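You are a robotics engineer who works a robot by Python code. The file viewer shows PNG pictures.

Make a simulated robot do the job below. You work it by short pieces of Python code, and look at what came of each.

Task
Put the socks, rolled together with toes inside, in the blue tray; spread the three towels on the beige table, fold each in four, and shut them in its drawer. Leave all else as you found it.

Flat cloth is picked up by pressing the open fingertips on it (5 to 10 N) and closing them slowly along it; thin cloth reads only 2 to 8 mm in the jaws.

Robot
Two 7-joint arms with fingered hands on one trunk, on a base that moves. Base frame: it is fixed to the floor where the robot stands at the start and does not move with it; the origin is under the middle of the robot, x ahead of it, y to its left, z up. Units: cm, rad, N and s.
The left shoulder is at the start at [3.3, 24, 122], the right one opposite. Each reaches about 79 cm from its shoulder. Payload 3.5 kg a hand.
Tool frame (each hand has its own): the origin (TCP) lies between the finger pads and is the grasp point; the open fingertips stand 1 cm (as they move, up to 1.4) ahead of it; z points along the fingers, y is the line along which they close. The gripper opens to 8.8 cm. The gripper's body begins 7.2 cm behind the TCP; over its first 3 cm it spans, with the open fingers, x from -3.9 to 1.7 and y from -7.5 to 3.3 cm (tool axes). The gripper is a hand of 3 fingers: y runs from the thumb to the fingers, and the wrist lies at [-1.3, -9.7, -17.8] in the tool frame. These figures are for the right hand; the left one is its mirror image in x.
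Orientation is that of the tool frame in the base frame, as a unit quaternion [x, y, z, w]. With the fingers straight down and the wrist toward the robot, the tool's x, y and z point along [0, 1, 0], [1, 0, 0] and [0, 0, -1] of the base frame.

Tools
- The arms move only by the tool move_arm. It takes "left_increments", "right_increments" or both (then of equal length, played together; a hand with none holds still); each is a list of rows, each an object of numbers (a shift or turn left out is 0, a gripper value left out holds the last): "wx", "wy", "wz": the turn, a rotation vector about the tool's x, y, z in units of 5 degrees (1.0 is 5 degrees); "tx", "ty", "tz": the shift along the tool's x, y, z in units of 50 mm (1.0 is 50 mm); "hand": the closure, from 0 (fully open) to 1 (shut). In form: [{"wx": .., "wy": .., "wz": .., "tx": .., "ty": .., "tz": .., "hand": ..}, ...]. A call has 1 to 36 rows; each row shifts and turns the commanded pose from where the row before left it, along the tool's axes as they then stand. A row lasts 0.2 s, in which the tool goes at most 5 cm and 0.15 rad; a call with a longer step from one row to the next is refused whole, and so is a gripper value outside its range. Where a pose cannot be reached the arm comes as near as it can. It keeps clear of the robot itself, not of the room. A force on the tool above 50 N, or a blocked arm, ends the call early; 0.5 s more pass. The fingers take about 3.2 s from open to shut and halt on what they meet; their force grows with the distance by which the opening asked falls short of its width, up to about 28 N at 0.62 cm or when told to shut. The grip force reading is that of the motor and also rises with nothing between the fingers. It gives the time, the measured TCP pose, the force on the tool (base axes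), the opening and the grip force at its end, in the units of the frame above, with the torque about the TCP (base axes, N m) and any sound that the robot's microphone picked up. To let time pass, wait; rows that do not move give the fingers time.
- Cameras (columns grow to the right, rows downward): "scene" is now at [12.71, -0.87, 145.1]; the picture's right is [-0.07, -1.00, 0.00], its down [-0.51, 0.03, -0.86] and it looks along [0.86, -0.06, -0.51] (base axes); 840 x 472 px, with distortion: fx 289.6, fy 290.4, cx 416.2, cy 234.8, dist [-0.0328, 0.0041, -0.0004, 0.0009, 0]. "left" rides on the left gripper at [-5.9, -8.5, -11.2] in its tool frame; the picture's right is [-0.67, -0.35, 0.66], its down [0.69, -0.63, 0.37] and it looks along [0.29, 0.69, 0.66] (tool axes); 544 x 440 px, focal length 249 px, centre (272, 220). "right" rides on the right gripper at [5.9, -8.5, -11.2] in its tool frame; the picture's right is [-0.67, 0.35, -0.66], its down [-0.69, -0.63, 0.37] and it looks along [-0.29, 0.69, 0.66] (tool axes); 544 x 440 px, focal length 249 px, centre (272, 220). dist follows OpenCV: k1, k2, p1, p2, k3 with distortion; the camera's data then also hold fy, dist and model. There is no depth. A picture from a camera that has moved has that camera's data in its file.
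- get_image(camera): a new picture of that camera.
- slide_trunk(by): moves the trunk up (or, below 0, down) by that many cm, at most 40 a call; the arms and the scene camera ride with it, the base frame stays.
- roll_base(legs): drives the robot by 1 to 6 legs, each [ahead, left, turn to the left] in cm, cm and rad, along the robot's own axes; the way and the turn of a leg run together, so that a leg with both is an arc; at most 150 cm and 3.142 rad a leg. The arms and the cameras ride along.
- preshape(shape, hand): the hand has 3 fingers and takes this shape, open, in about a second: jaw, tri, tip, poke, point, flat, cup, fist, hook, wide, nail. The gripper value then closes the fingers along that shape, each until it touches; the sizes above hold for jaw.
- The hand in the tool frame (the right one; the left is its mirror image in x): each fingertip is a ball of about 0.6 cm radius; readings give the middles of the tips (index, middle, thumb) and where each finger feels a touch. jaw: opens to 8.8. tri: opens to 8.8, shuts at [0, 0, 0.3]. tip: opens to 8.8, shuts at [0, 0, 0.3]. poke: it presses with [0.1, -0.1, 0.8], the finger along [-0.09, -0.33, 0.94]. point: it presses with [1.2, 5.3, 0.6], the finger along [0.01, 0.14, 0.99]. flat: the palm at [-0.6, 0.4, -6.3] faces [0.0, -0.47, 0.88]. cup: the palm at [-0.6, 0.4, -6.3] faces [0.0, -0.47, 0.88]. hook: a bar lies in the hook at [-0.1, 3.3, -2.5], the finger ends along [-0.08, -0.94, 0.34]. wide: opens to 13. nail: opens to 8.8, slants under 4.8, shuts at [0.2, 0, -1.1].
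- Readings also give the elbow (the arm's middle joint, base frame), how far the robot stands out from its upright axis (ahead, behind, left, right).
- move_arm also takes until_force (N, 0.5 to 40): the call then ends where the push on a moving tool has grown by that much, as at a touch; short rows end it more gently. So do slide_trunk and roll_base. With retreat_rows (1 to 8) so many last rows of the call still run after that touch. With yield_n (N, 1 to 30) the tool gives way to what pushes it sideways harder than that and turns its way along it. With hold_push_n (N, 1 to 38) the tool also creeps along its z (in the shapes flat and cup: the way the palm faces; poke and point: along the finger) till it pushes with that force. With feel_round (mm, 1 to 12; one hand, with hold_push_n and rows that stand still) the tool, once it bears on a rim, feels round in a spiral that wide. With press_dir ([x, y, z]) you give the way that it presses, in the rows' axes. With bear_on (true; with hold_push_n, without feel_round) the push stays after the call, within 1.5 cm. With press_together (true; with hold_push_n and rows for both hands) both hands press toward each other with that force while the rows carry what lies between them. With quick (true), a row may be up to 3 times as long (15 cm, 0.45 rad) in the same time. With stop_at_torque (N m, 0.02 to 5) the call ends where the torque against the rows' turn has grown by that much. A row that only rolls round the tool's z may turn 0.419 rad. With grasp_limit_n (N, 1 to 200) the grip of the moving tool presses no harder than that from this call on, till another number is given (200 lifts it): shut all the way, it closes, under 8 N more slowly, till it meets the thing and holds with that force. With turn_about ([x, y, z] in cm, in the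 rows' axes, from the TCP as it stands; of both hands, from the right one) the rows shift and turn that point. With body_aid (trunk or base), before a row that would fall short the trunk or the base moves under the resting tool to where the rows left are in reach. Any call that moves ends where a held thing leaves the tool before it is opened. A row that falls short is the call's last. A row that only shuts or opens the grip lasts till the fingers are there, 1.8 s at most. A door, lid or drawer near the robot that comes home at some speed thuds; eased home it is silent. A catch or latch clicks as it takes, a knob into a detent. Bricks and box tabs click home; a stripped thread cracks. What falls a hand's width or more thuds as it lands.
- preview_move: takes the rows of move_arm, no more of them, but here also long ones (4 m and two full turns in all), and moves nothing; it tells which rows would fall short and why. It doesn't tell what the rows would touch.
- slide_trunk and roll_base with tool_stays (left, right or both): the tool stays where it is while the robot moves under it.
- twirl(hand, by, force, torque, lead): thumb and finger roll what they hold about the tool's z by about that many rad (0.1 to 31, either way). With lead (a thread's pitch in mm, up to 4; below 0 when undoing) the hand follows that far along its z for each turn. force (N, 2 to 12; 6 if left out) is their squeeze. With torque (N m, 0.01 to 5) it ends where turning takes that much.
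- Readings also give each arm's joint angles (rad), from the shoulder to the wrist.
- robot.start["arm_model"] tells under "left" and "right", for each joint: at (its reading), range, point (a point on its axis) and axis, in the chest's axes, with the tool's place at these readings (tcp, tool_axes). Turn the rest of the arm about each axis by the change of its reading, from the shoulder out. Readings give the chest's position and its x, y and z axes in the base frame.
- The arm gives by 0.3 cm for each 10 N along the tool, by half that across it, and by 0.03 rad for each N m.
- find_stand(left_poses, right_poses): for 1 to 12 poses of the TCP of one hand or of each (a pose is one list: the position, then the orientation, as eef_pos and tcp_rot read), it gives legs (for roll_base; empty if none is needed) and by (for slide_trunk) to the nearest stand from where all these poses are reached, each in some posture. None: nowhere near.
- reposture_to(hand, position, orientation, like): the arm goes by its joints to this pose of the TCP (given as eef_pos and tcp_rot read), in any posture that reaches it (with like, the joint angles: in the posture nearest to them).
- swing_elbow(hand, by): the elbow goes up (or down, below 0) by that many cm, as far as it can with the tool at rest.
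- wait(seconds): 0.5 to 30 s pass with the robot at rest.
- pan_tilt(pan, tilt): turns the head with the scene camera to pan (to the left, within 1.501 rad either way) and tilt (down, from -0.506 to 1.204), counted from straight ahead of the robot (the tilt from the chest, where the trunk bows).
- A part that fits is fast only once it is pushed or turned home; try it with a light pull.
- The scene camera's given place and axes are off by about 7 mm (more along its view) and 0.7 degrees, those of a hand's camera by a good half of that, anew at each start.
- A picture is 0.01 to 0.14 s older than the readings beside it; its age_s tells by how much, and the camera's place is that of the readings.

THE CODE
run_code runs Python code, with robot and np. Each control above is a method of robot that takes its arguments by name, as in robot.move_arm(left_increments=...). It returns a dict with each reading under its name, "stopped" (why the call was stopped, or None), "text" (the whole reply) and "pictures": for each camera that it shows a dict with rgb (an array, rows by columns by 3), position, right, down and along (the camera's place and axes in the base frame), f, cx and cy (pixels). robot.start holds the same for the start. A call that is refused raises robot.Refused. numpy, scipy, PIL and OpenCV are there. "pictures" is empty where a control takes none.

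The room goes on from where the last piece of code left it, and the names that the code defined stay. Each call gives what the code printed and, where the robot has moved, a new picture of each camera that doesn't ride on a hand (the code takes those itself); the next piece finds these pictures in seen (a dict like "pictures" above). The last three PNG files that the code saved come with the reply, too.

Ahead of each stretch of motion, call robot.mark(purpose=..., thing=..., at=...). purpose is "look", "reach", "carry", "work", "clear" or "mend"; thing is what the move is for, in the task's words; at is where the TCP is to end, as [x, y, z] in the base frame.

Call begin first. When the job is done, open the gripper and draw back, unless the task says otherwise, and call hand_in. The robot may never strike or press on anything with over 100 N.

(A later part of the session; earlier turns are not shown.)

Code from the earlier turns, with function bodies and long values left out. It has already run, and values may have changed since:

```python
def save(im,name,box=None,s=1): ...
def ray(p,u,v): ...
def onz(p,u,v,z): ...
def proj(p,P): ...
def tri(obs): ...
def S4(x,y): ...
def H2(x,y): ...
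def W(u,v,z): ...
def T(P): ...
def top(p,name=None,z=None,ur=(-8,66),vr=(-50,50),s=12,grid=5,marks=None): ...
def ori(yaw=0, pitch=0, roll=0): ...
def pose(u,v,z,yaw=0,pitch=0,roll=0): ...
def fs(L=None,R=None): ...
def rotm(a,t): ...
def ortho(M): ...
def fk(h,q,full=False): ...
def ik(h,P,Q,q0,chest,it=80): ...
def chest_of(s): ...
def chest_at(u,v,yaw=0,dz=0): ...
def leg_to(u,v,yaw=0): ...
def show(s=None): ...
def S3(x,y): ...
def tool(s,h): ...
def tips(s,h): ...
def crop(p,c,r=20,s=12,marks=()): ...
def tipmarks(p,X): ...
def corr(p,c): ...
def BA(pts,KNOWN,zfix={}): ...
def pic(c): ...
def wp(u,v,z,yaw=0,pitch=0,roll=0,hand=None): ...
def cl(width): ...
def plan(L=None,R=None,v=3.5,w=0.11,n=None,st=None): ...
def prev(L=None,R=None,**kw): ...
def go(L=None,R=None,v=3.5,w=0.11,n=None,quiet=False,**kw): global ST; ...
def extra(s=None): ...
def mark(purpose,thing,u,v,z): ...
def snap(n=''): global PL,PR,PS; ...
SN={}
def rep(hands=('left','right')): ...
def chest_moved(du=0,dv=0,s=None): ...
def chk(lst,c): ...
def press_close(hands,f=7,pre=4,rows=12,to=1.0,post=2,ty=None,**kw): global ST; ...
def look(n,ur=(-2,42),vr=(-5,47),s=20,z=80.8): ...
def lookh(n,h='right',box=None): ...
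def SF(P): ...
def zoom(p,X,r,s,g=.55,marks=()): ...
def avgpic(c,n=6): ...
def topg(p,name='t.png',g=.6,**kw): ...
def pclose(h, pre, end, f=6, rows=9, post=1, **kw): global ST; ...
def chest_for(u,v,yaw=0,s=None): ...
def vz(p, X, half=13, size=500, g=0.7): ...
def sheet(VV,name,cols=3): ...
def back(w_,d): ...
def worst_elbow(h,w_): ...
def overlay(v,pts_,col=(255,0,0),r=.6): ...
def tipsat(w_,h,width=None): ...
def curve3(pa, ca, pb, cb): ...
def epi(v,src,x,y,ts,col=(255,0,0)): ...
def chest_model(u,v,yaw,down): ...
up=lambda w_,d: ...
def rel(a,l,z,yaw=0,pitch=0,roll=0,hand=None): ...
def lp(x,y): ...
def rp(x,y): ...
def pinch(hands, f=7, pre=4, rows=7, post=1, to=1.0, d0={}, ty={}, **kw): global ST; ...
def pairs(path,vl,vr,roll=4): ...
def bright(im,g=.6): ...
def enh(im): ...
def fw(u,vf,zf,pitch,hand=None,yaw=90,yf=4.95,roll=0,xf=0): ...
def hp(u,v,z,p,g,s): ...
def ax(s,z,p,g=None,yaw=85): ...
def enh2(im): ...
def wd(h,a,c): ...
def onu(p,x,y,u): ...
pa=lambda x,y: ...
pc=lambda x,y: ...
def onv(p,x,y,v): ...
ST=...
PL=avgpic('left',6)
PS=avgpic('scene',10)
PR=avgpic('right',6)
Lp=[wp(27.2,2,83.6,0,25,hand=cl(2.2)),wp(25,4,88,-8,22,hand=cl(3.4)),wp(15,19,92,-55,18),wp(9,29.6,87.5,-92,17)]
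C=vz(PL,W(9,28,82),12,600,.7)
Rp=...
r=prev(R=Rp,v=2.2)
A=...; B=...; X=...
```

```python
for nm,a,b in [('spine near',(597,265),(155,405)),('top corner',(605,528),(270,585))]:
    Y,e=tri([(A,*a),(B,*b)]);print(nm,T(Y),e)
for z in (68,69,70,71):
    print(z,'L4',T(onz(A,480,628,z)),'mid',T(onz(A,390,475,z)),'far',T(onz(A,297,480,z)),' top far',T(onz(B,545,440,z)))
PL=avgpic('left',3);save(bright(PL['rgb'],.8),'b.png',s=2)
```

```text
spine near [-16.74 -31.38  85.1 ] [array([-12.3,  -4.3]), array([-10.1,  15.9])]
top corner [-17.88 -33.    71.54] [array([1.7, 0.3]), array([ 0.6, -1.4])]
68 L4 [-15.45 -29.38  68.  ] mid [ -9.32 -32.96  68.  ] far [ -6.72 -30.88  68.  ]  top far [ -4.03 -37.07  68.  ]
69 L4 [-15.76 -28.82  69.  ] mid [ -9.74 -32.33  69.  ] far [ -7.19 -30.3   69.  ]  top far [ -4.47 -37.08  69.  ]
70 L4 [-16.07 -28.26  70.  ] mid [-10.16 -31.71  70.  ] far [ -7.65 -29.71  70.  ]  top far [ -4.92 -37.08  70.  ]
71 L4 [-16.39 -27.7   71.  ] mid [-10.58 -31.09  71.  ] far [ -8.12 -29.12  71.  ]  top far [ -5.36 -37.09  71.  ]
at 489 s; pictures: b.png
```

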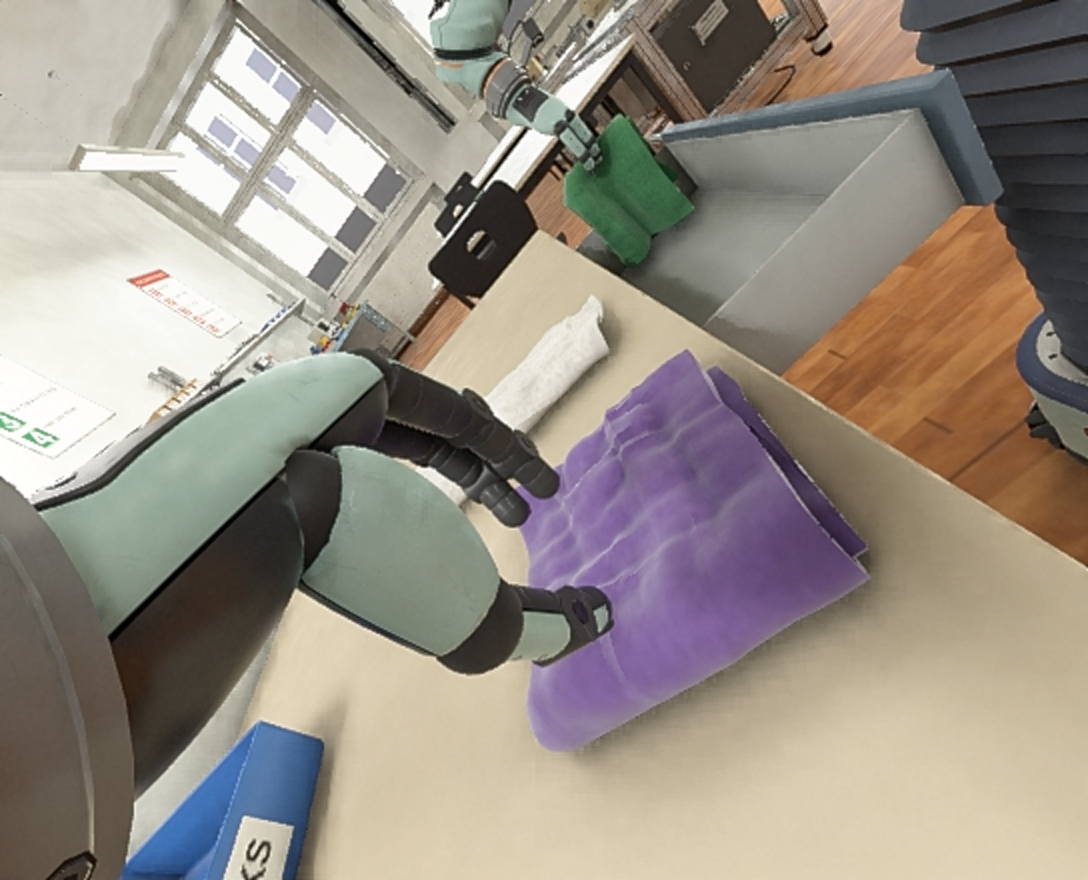

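```python
Rp=[wp(-10.2,-30.4,80.6,90,-16),wp(-10.2,-26,79.4,90,-18),wp(-10.2,-21.5,77.3,90,-18),wp(-10.2,-17.7,73.6,90,-16),wp(-10.2,-15.6,69.2,90,-14)]
r=prev(R=Rp,v=1.4)
if 'fall short' not in r['text']:
    mark('carry','green towel',-10.2,-15.6,69.2)
    go(R=Rp,v=1.4);snap('gt3')
    X=W(-10,-21,69)
    A=vz(PS,X,13,750,.6);B=vz(PR,X,13,750,.7)
    sheet([A,B],'c.png',2)
```

```text
16 rows: every row is in reach
right fingertips at the last pose, as now bent (base frame): [[59.3, -16.8, 68.7], [60.6, -17.1, 68.6], [59.2, -18.6, 69.2]]
rows 16 t 492.8 stopped None
  right [-10.21 -15.67  69.16] err 0.08 0.5 F [1.2, 0.9, 1.8] w 1.03 gf 16.0 elb [-25.96 -43.36  94.9 ]
  > right joints allow a turn about the tool's z of: [2.793, -4.014]
at 493 s; pictures: scene, c.png
```

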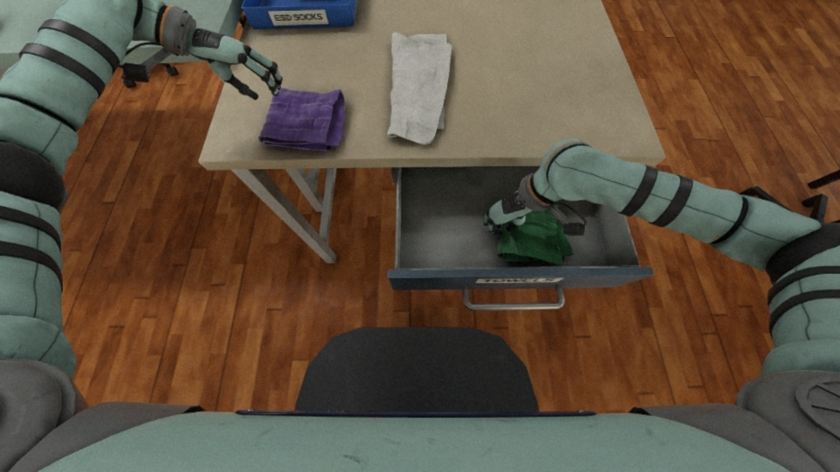

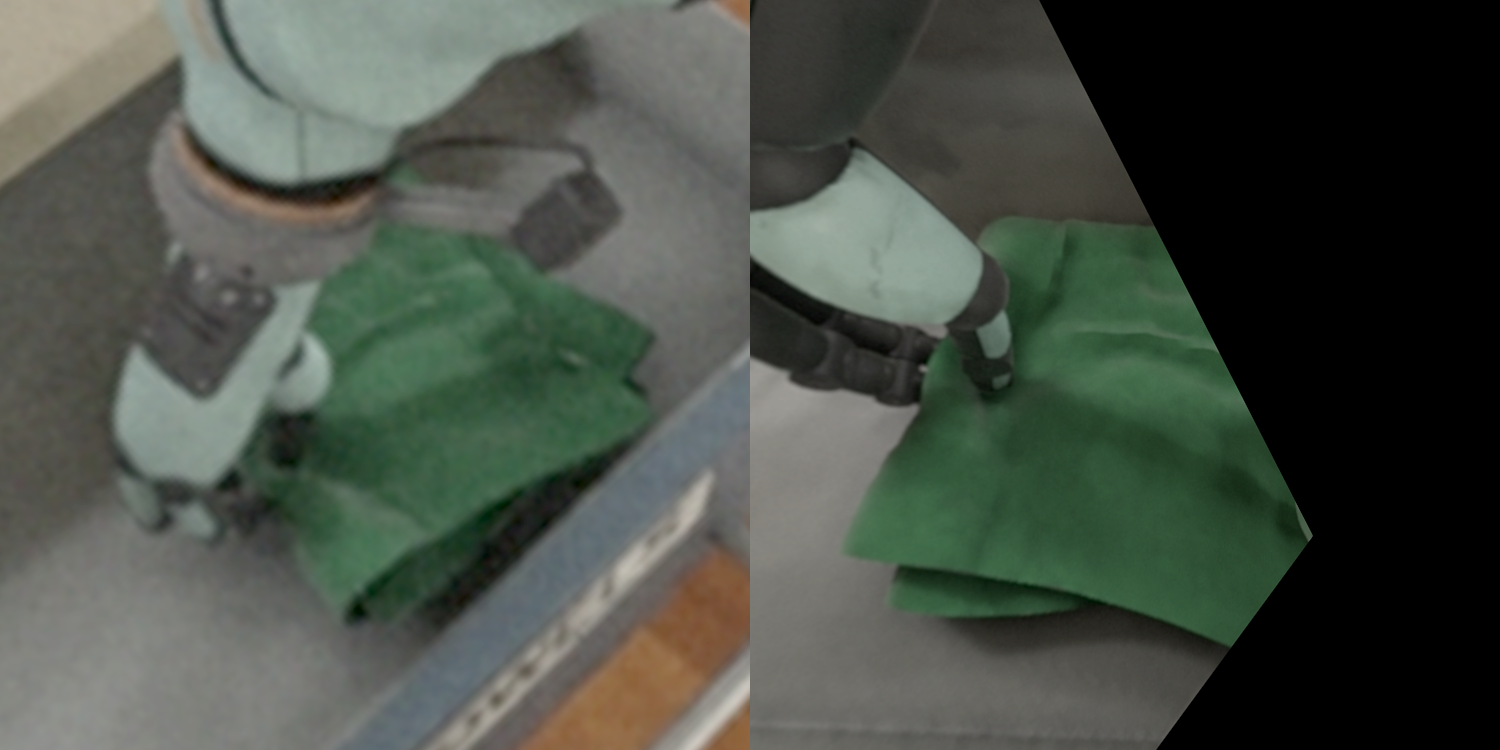

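```python
Rp=[wp(-10.2,-14.3,69.3,90,-14,hand=cl(3.6)),wp(-10.2,-13.2,72,90,-12),wp(-9,-15,82,80,-2,hand=cl(2.7)),wp(-6,-20,91,55,10)]
r=prev(R=Rp,v=[1.,1.5,3,3])
if 'fall short' not in r['text']:
    mark('clear','green towel',-6,-20,91)
    go(R=Rp,v=[1.,1.5,3,3]);snap('gt4');PS=avgpic('scene',10)
    X=W(-10,-21,69)
    A=vz(PS,X,13,750,.55);B=vz(PR,X,13,750,.7)
    sheet([A,B],'c.png',2)
    im=top(PS,None,82,(-2,32),(-8,36),22,2);save(bright(im,.8),'a.png')
```

```text
17 rows: every row is in reach
right fingertips at the last pose, as now bent (base frame): [[62.9, -22.1, 90.9], [63.9, -23.1, 90.8], [61.8, -23.5, 90.7]]
rows 17 t 496.7 stopped None
  right [ -5.9  -20.04  90.97] err 0.11 0.6 F [-3.3, 0.8, 1.6] w 2.7 gf 0.0 elb [-34.03 -49.9  109.2 ]
  > right joints allow a turn about the tool's z of: [1.745, -1.396]
at 497 s; pictures: scene, c.png, a.png
```

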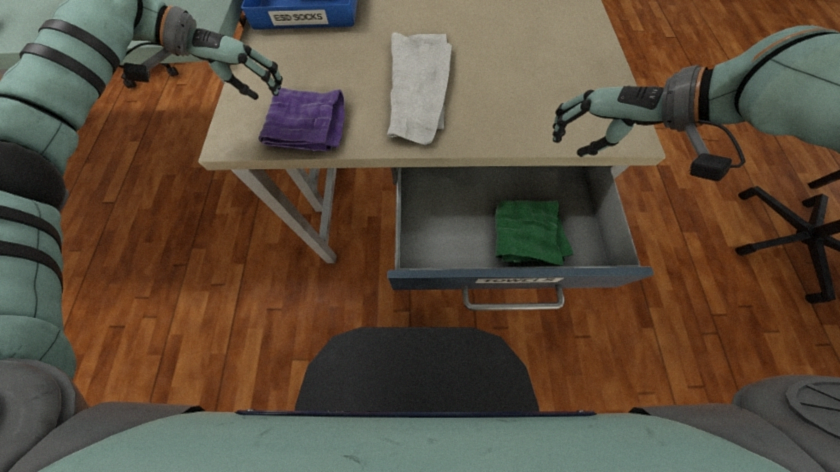

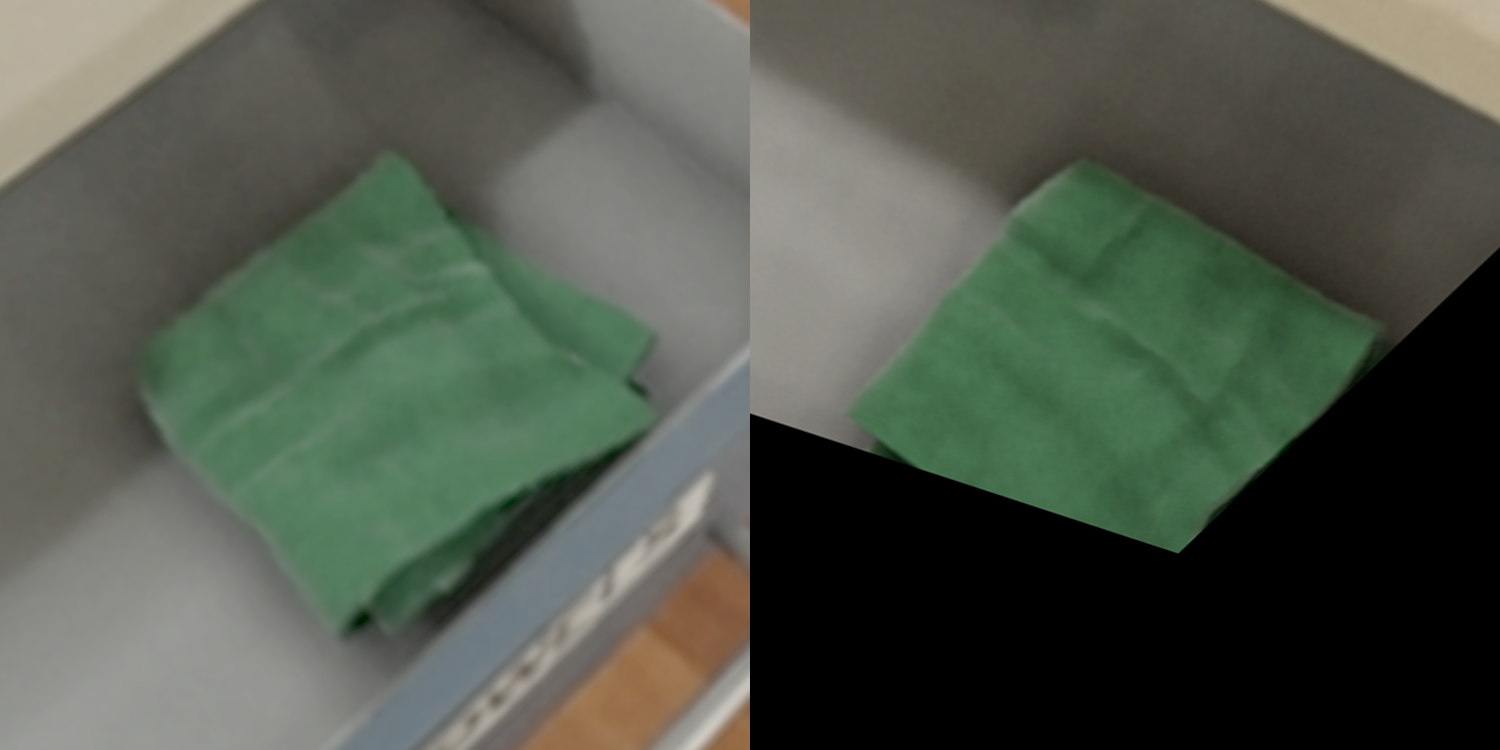

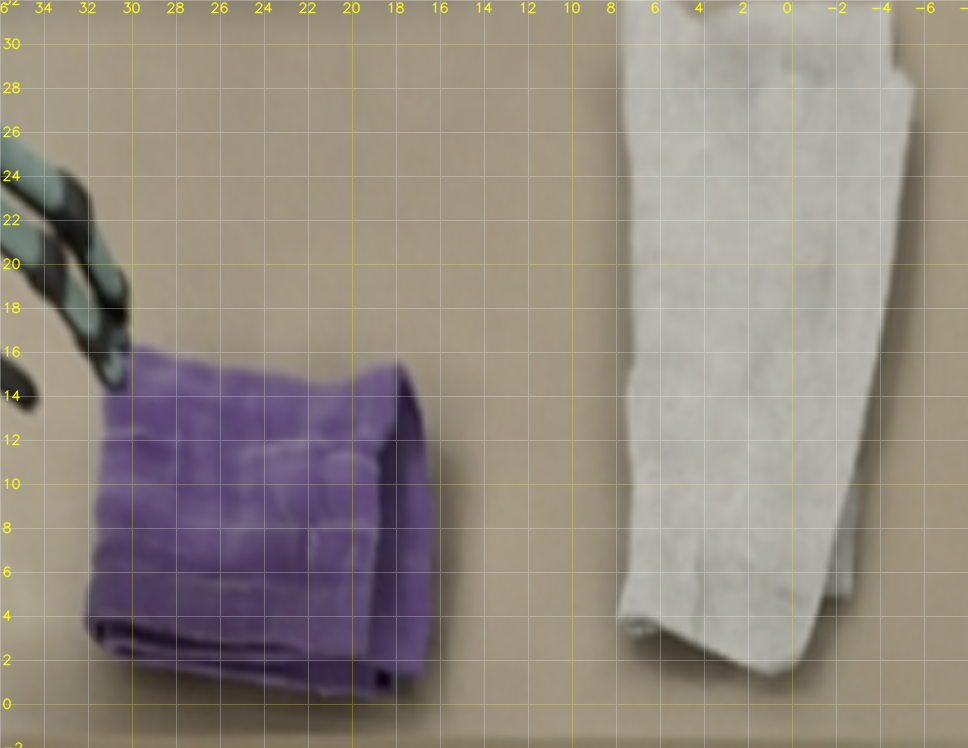

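```python
for nm,a,b in [('far right',(390,152),(633,325)),('far left',(138,362),(333,160)),('near left',(342,632),(100,412))]:
    Y,e=tri([(A,*a),(B,*b)]);print(nm,T(Y),e)
for z in (68,69,70,71): print(z,'top',T(onz(A,657,415,z)),'low',T(onz(A,655,335,z)),'low2',T(onz(A,648,395,z)))
PS=avgpic('scene',24)
im=top(PS,None,69.3,(-22,0),(-34,-10),36,2);save(bright(im,.55),'a.png')
PL=avgpic('left',8);C=vz(PL,W(-10,-21,69),14,600,.7);PR=avgpic('right',8);sheet([C,vz(PR,W(-10,-25,69),10,600,.7)],'c.png',2)
```

```text
far right [ -4.14 -27.75  69.94] [array([0., 0.]), array([ 0., -0.])]
far left [ -3.9  -15.52  69.17] [array([0.4, 0.3]), array([ 0.1, -0.5])]
near left [-15.97 -13.53  68.76] [array([1.5, 0.6]), array([ 0.2, -1.5])]
68 top [-17.74 -27.17  68.  ] low [-15.56 -29.63  68.  ] low2 [-16.99 -27.56  68.  ]
69 top [-18.01 -26.65  69.  ] low [-15.87 -29.06  69.  ] low2 [-17.28 -27.03  69.  ]
70 top [-18.29 -26.12  70.  ] low [-16.19 -28.5   70.  ] low2 [-17.57 -26.51  70.  ]
71 top [-18.56 -25.6   71.  ] low [-16.5  -27.93  71.  ] low2 [-17.85 -25.98  71.  ]
at 497 s; pictures: a.png, c.png
```

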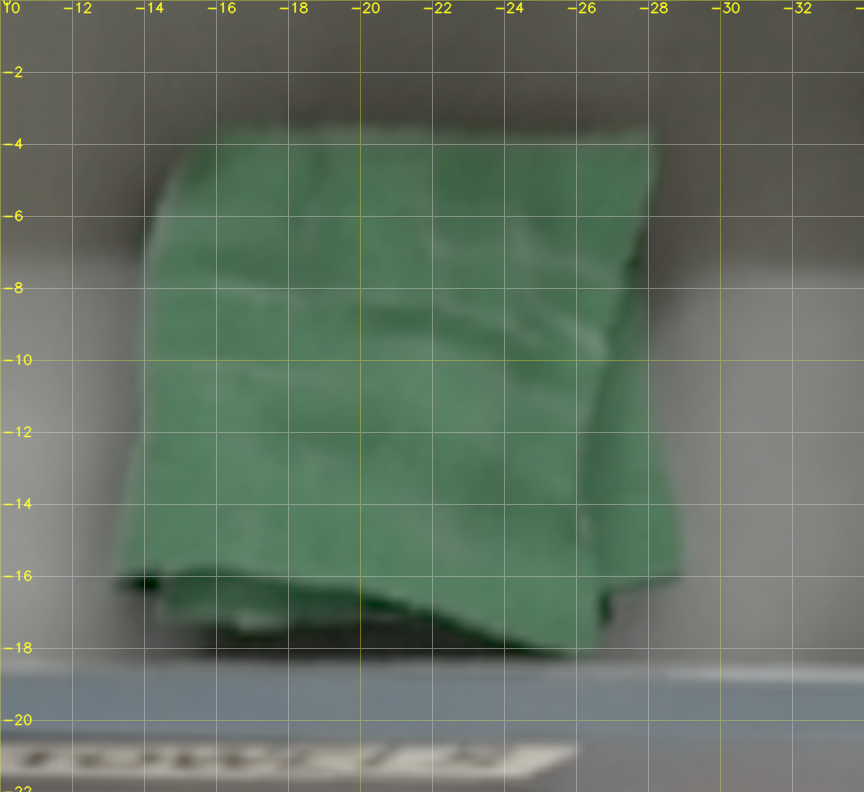

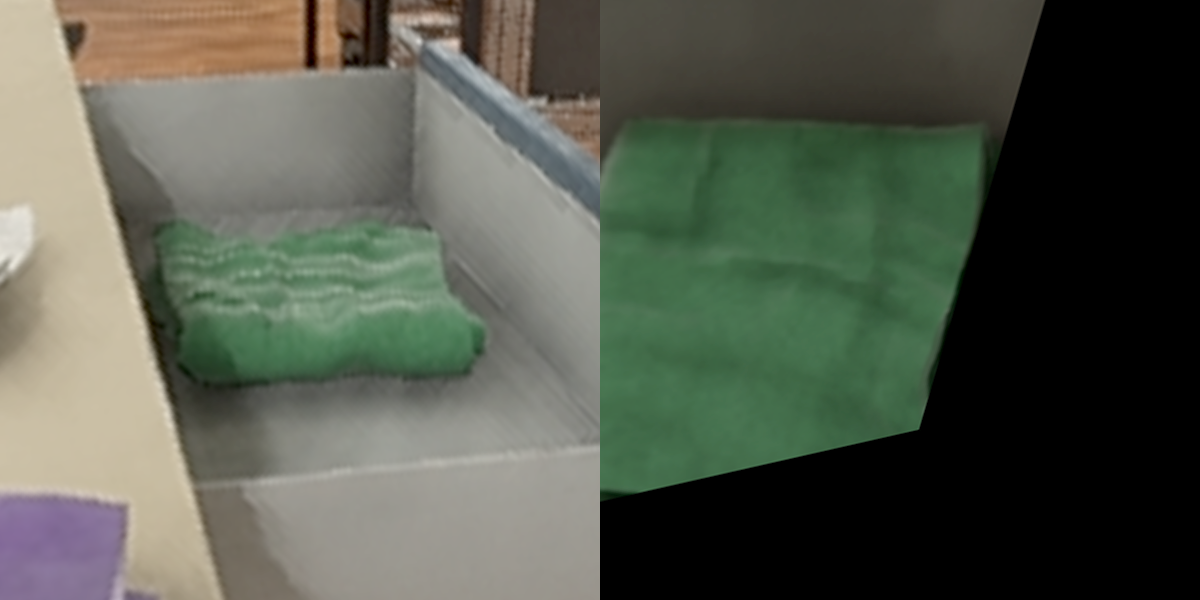

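```python
La=[wp(12,27,88.5,-50,3),wp(14.3,24.8,86.5,-10,-10),wp(14.4,24.8,83.8,-7,-13)]
r=prev(L=La,v=2.5)
Lb=[wp(14.4,24.8,81.7,-7,-13),wp(12,24,86,-10,-13),wp(7,20,93,-30,-12),wp(-3,12,96,-65,-10),wp(-9.5,4,93,-88,-10),wp(-10,2.5,86,-90,-12),wp(-10,2.3,82.5,-90,-14),wp(-10,1.3,80,-90,-16),wp(-10,-3,78.8,-90,-18),wp(-10,-7,76.7,-90,-18),wp(-10,-10,73.6,-90,-14),wp(-10,-11.5,70.8,-90,-10)]
r=prev(L=La+Lb,v=2.5)
ps,pl,pr,st=SN['p_f2f'];X=W(9,24,81)
print(T(pl['position']),T(pr['position']))
sheet([vz(pl,X,12,500,.8),vz(pr,X,12,500,.8),vz(SN['w2'][2],X,12,500,.8)],'c.png',3)
```

```text
15 rows: every row is in reach
left fingertips at the last pose, as now bent (base frame): [[95.6, 13.7, 83.0], [96.1, 15.1, 83.0], [91.6, 15.9, 84.2]]
rows 44 (preview by every 2nd/3rd row)
44 rows: every row is in reach
left fingertips at the last pose, as now bent (base frame): [[59.5, -15.5, 70.2], [61.0, -15.9, 70.2], [61.2, -11.3, 71.1]]
[  1.97  53.75 101.89] [ 1.48 11.31 97.89]
at 497 s; pictures: scene, c.png
```

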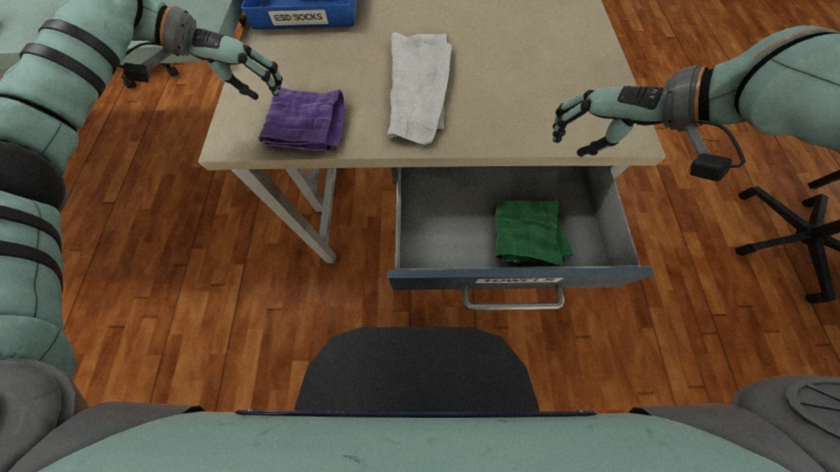

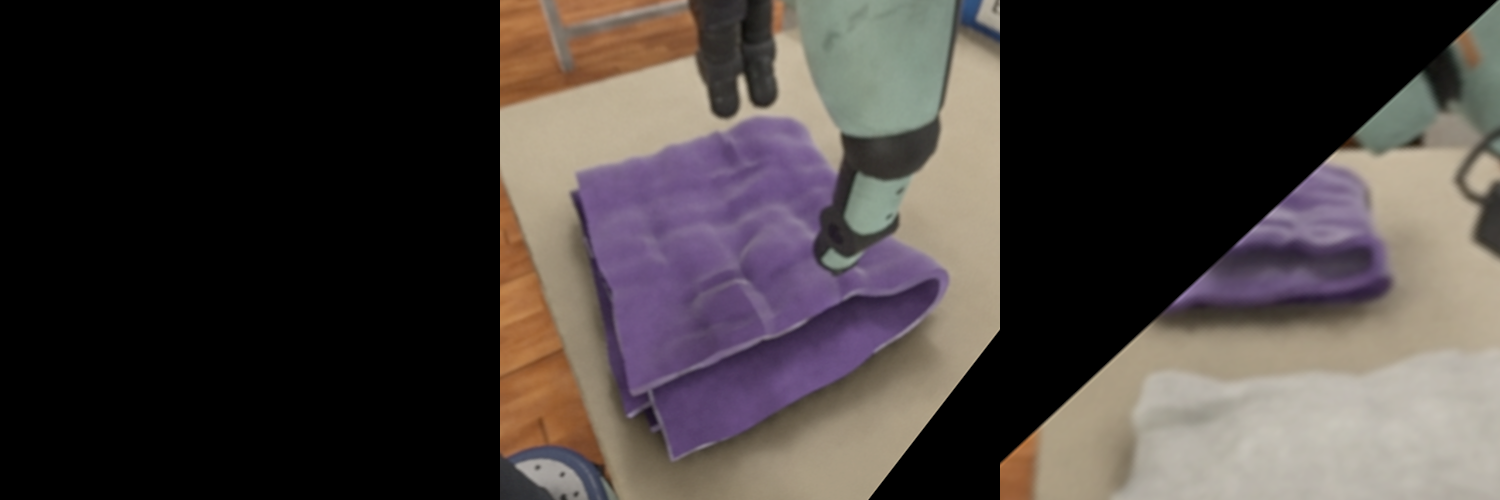

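```python
mark('reach','purple towel',14.5,24.8,83.8)
La=[wp(12,27,88,-50,3),wp(14.4,24.8,86.3,-12,-10),wp(14.6,24.8,83.9,-7,-13)]
go(L=La,v=2.5);snap('pt0')
print([T(t) for t in tips(ST,'left')])
X=W(13,24,82)
A=vz(PS,X,10,750,.7);B=vz(PL,X,10,750,.8)
sheet([A,B],'c.png',2)
im=top(PL,None,82,(0,24),(12,36),30,2,marks=[T(t)[:2] for t in tips(ST,'left')]);save(bright(im,.8),'a.png')
```

```text
rows 15 t 500.8 stopped None
  left [14.58 24.86 83.92] err 0.07 0.5 F [-1.1, -2.2, -1.8] w 3.34 gf 0.0 elb [-15.02  42.48 105.3 ]
  > left joints allow a turn about the tool's z of: [1.047, -1.571]
[array([16.74, 24.06, 83.03]), array([16.8 , 25.57, 83.1 ]), array([12.28, 25.14, 84.3 ])]
at 501 s; pictures: scene, c.png, a.png
```

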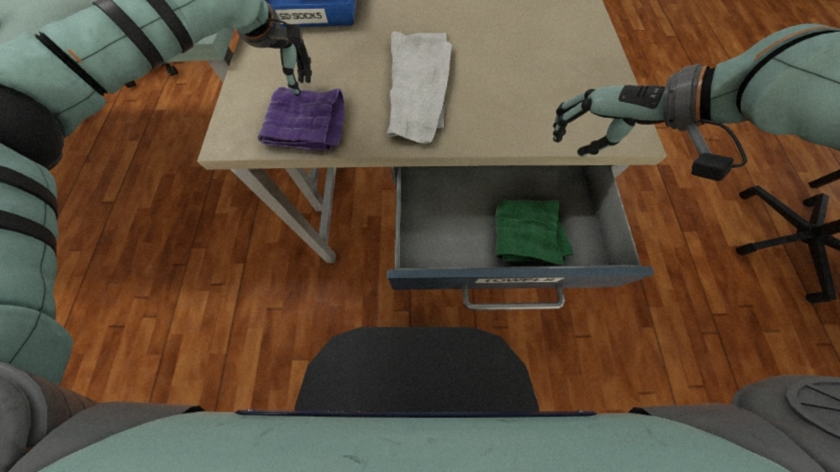

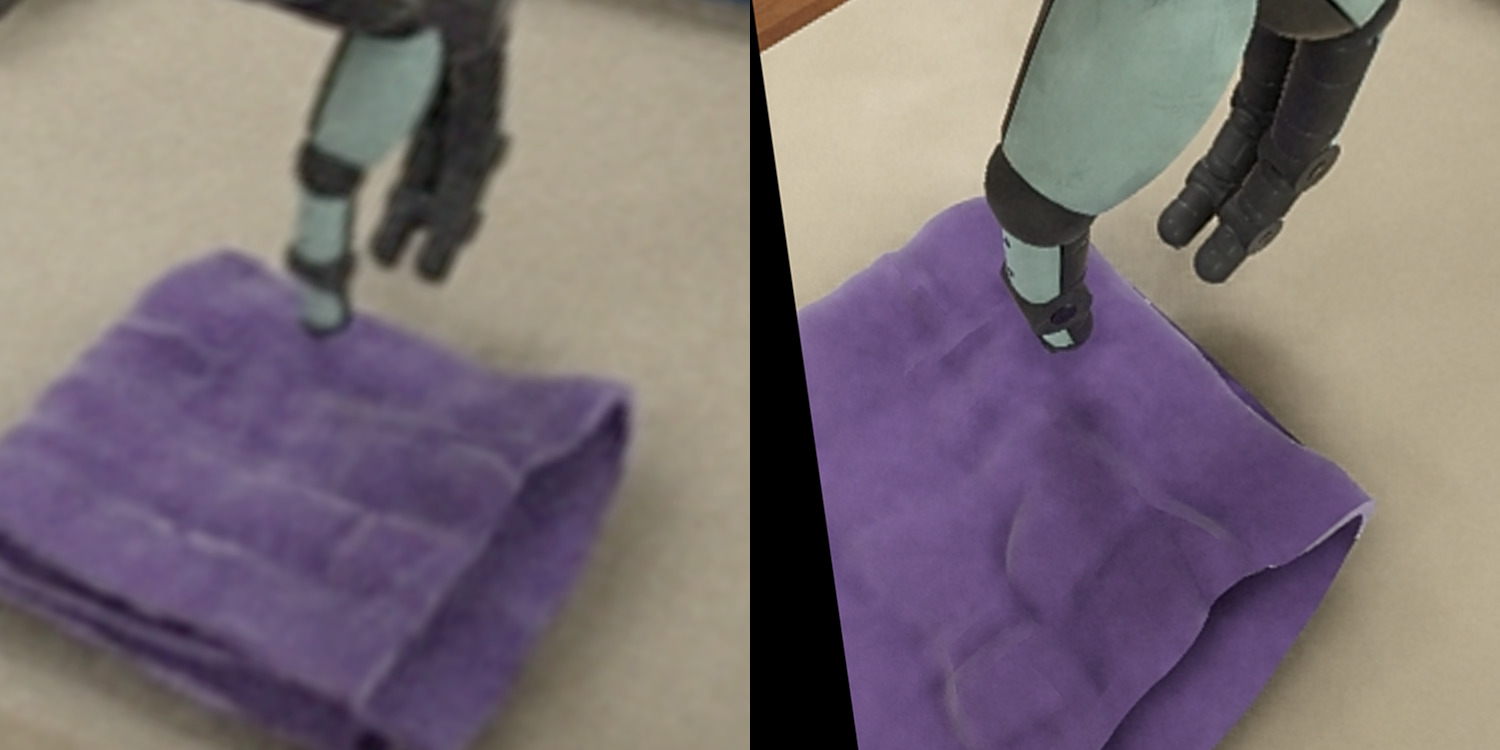

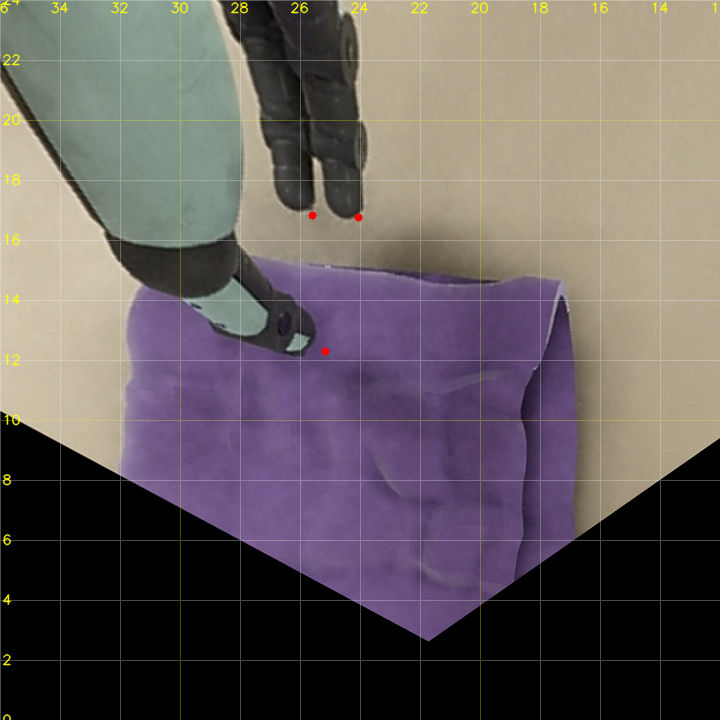

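```python
mark('reach','purple towel',13,25,81.5)
go(L=[wp(14.5,24.8,81.9,-7,-14,hand=cl(3.7))],n=[4])
pclose('left',3,wp(13.1,24.97,81.7,-7,-14,hand=1.0),f=5,rows=9,post=1,grasp_limit_n=16)
snap('pt1');print([T(t) for t in tips(ST,'left')])
X=W(12,24,82)
A=vz(PS,X,10,600,.7);B=vz(PL,X,10,600,.8);C=vz(PR,X,12,600,.8)
sheet([A,B,C],'c.png',3)
```

```text
rows 4 t 502.0 stopped None
  left [14.51 24.79 81.93] err 0.03 0.5 F [-1.8, -2.1, 1.4] w 3.61 gf 0.1 elb [-14.91  42.09 104.3 ]
  > left joints allow a turn about the tool's z of: [1.047, -1.571]
t 504.7 stopped None
  left [13.06 24.91 81.53] F [1.3, -2.4, 6.1] w 1.44 gf 15.7 tips [[-0.48, 1.18, 0.18], [0.93, 1.23, 0.31], [-0.12, -0.69, 0.12]]
  > left joints allow a turn about the tool's z of: [1.222, -1.745]
[array([14.1 , 24.3 , 81.08]), array([14.29, 25.7 , 80.94]), array([12.35, 24.88, 81.58])]
at 505 s; pictures: scene, c.png
```

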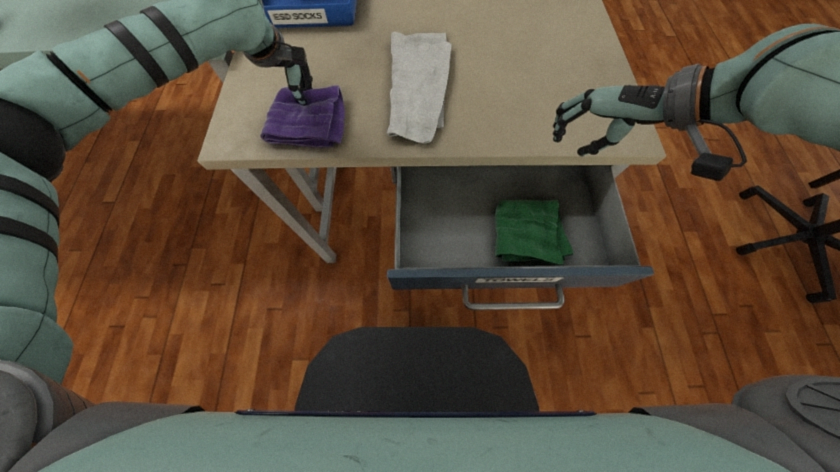

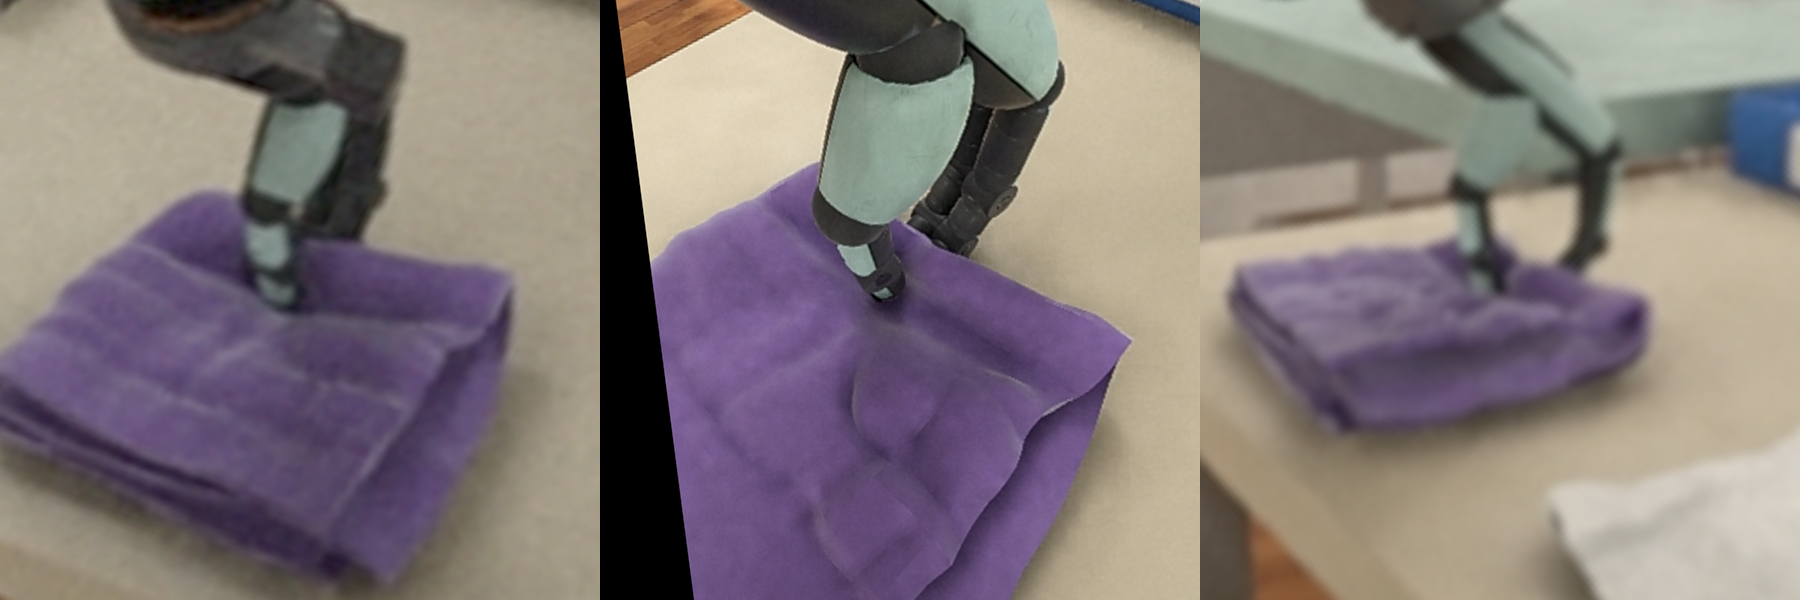

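```python
Lb=[wp(11.5,24.9,85.5,-8,-13),wp(7,23,92.5,-22,-12),wp(-2,16,95.5,-55,-10),wp(-8.5,6,94,-83,-10),wp(-10,2.3,87.5,-90,-12),wp(-10,2.0,82.5,-90,-14)]
r=prev(L=Lb,v=2.4,w=.09)
if 'fall short' not in r['text']:
    mark('carry','purple towel',-10,-11.5,70.8)
    go(L=Lb,v=2.4,w=.09);snap('pt2')
    X=W(-10,2,76)
    A=vz(PS,X,12,600,.6);B=vz(PL,X,14,600,.8);C=vz(PR,X,14,600,.7)
    sheet([A,B,C],'c.png',3)
```

```text
23 rows: every row is in reach
left fingertips at the last pose, as now bent (base frame): [[63.4, -1.6, 81.9], [64.8, -2.0, 81.9], [64.3, 0.0, 82.5]]
rows 23 t 509.7 stopped None
  left [-10.1    1.98  82.4 ] err 0.14 0.4 F [-2.5, -1.0, -1.0] w 0.84 gf 15.5 elb [-12.68  35.76 100.8 ]
  > left joints allow a turn about the tool's z of: [1.571, -1.745]
at 510 s; pictures: scene, c.png
```

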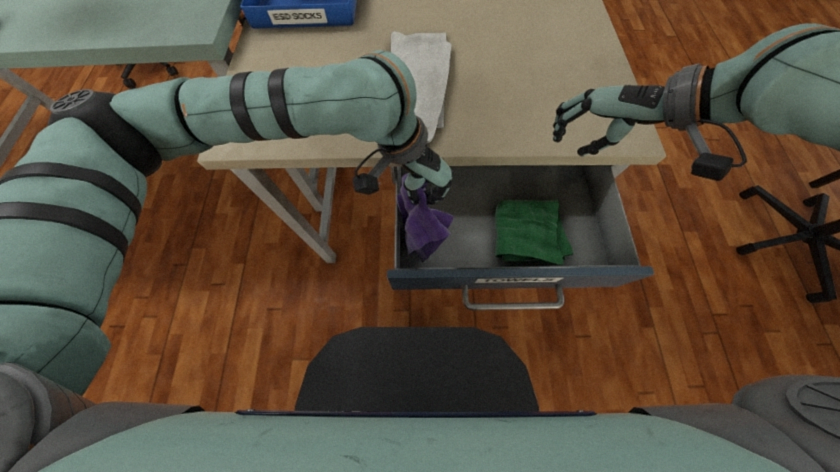

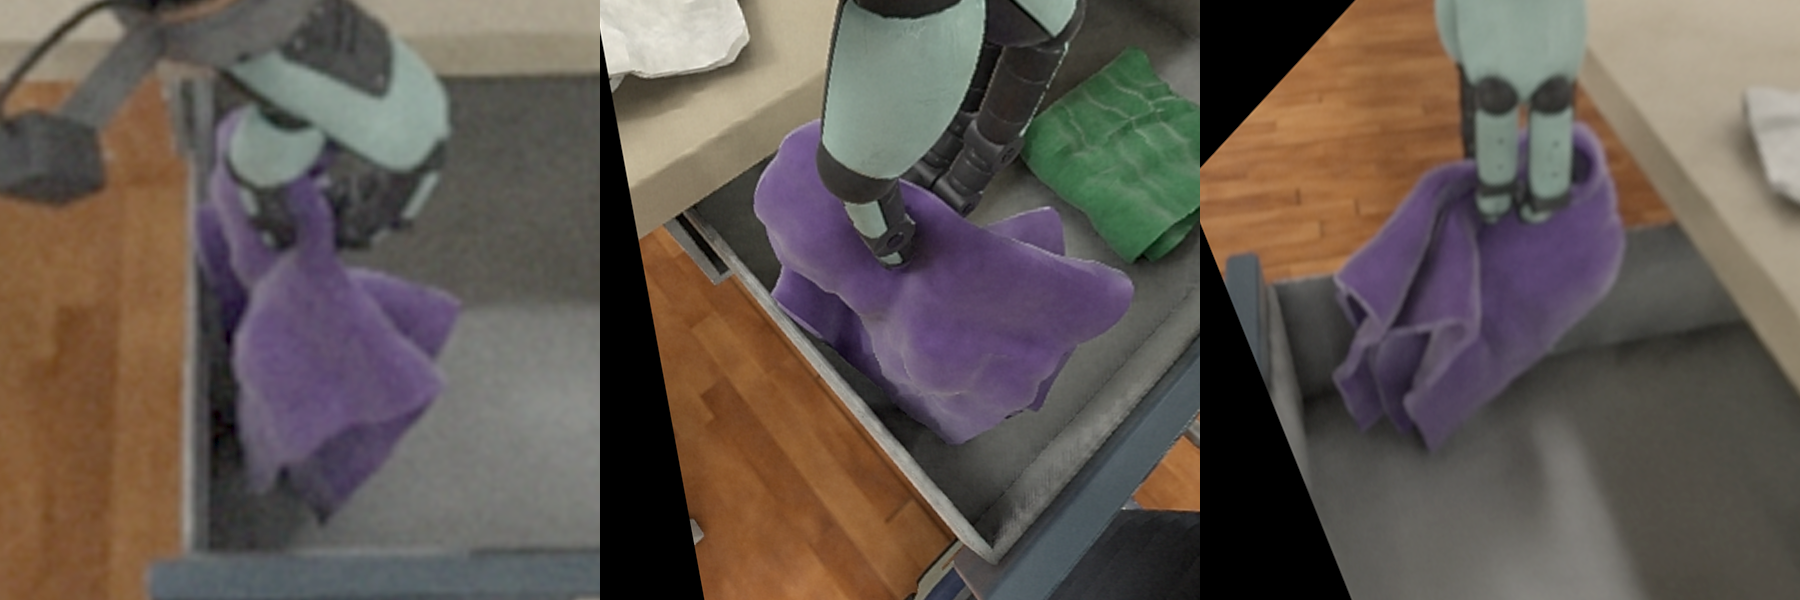

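```python
PS=avgpic('scene',10);PL=avgpic('left',3);PR=avgpic('right',10)
X=W(-11,1.5,77)
A=vz(PS,X,10,800,.55);C=vz(PR,X,10,800,.7);B=vz(PL,X,14,800,.8)
sheet([A,C],'c.png',2);sheet([B],'b.png',1)
```

```text
at 511 s; pictures: c.png, b.png
```

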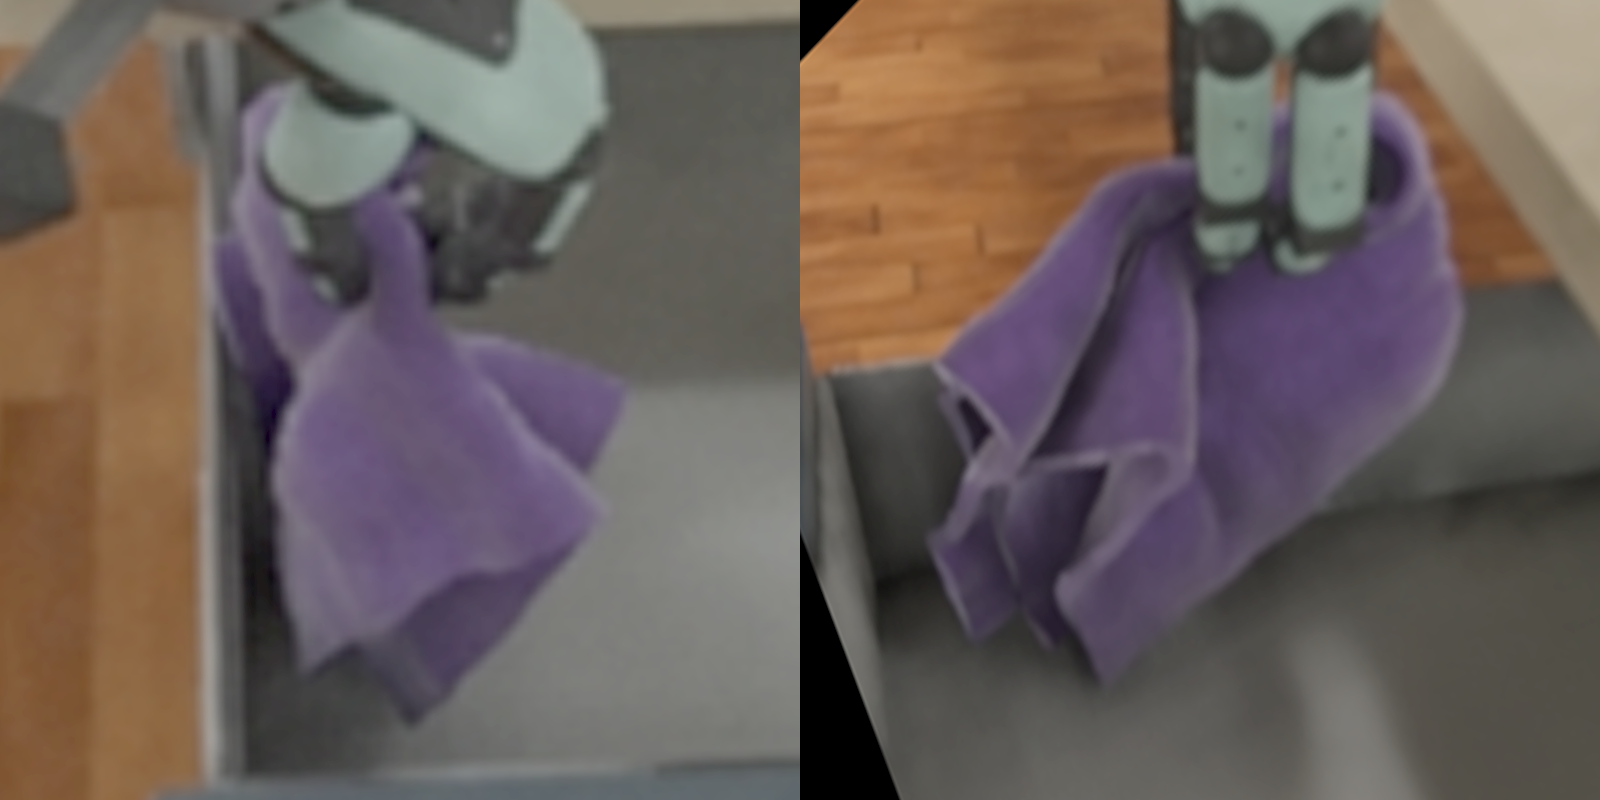

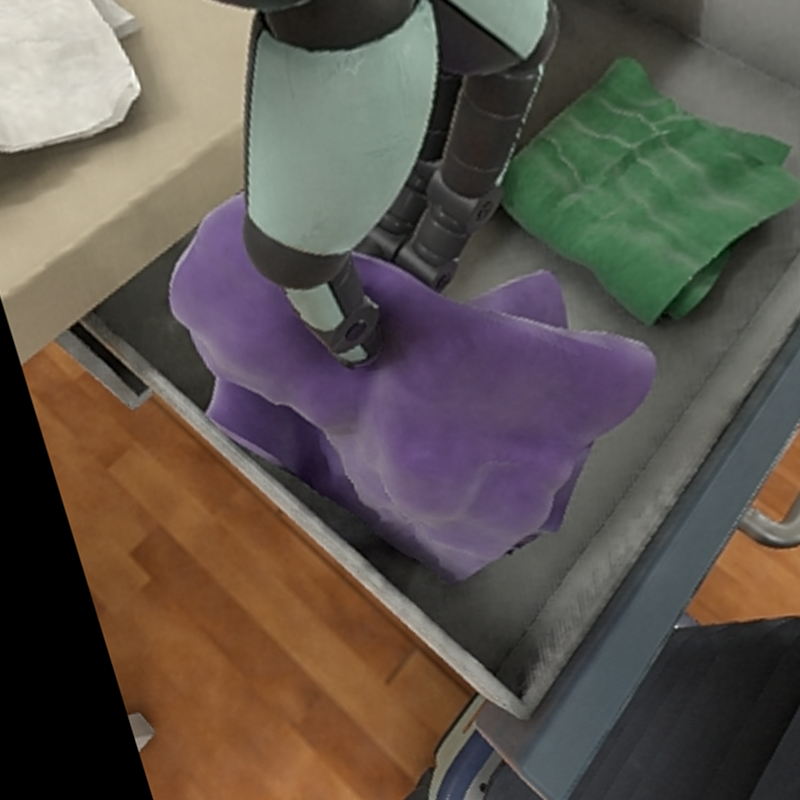

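```python
for nm,a,c in [('low corner',(415,722),(305,682)),('top corner',(308,675),(175,640)),('low wing',(625,388),(365,455)),('top wing',(605,515),(140,365))]:
    Y,e=tri([(A,*a),(C,*c)]);print(nm,T(Y),e)
Y,e=tri([(A,625,388),(B,548,272)]);print('low wing',T(Y),e)
Y,e=tri([(A,605,515),(B,652,350)]);print('top wing',T(Y),e)
Y,e=tri([(A,308,675),(B,460,580)]);print('top corner',T(Y),e)
Y,e=tri([(A,218,240),(B,208,412)]);print('spine end',T(Y),e)
Y,e=tri([(A,260,100),(B,180,260)]);print('spine top',T(Y),e)
```

```text
low corner [-14.89   1.55  65.84] [array([-11.2, -38.8]), array([-34.1,  20. ])]
top corner [-16.3    3.8   67.58] [array([17.9, 41.7]), array([ 34.8, -25.8])]
low wing [-12.69  -3.73  80.33] [array([2. , 7.9]), array([ 7.7, -5.1])]
top wing [-16.87  -2.73  82.71] [array([ 4.2, 12.3]), array([12.1, -7.7])]
low wing [-12.66  -3.64  80.6 ] [array([-0.6,  1.9]), array([-0.6, -1.3])]
top wing [-16.4   -2.66  81.74] [array([-4.8,  8.5]), array([-1.9, -7.7])]
top corner [-16.41   4.13  71.81] [array([ 0., -0.]), array([-0.,  0.])]
spine end [-5.57  6.09 75.77] [array([-0.1,  1.1]), array([-0.5, -0.6])]
spine top [-6.63  4.49 84.11] [array([-0.2, -0.3]), array([0.3, 0.1])]
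at 511 s; pictures: none, as the robot has not moved
```

```python
Lb=[wp(-9.8,1.6,80.6,-105,-7),wp(-9.5,-1.2,78.8,-114,-2),wp(-9.3,-5.2,77.0,-116,0)]
r=prev(L=Lb,v=1.3,w=.07)
if 'fall short' not in r['text']:
    go(L=Lb,v=1.3,w=.07);snap('pt3');PS=avgpic('scene',6)
    X=W(-11,-2,73)
    A=vz(PS,X,11,600,.55);B=vz(PL,X,13,600,.8);C=vz(PR,X,11,600,.7)
    sheet([A,B,C],'c.png',3)
```

```text
11 rows: every row is in reach
left fingertips at the last pose, as now bent (base frame): [[62.0, -8.3, 76.6], [63.3, -9.0, 76.7], [63.2, -6.9, 76.8]]
rows 11 t 513.4 stopped None
  left [-9.29 -5.21 76.92] err 0.08 0.4 F [0.3, 0.9, -1.6] w 0.68 gf 15.8 elb [-14.    29.91  93.7 ]
  > left joints allow a turn about the tool's z of: [1.745, -2.269]
at 514 s; pictures: scene, c.png
```

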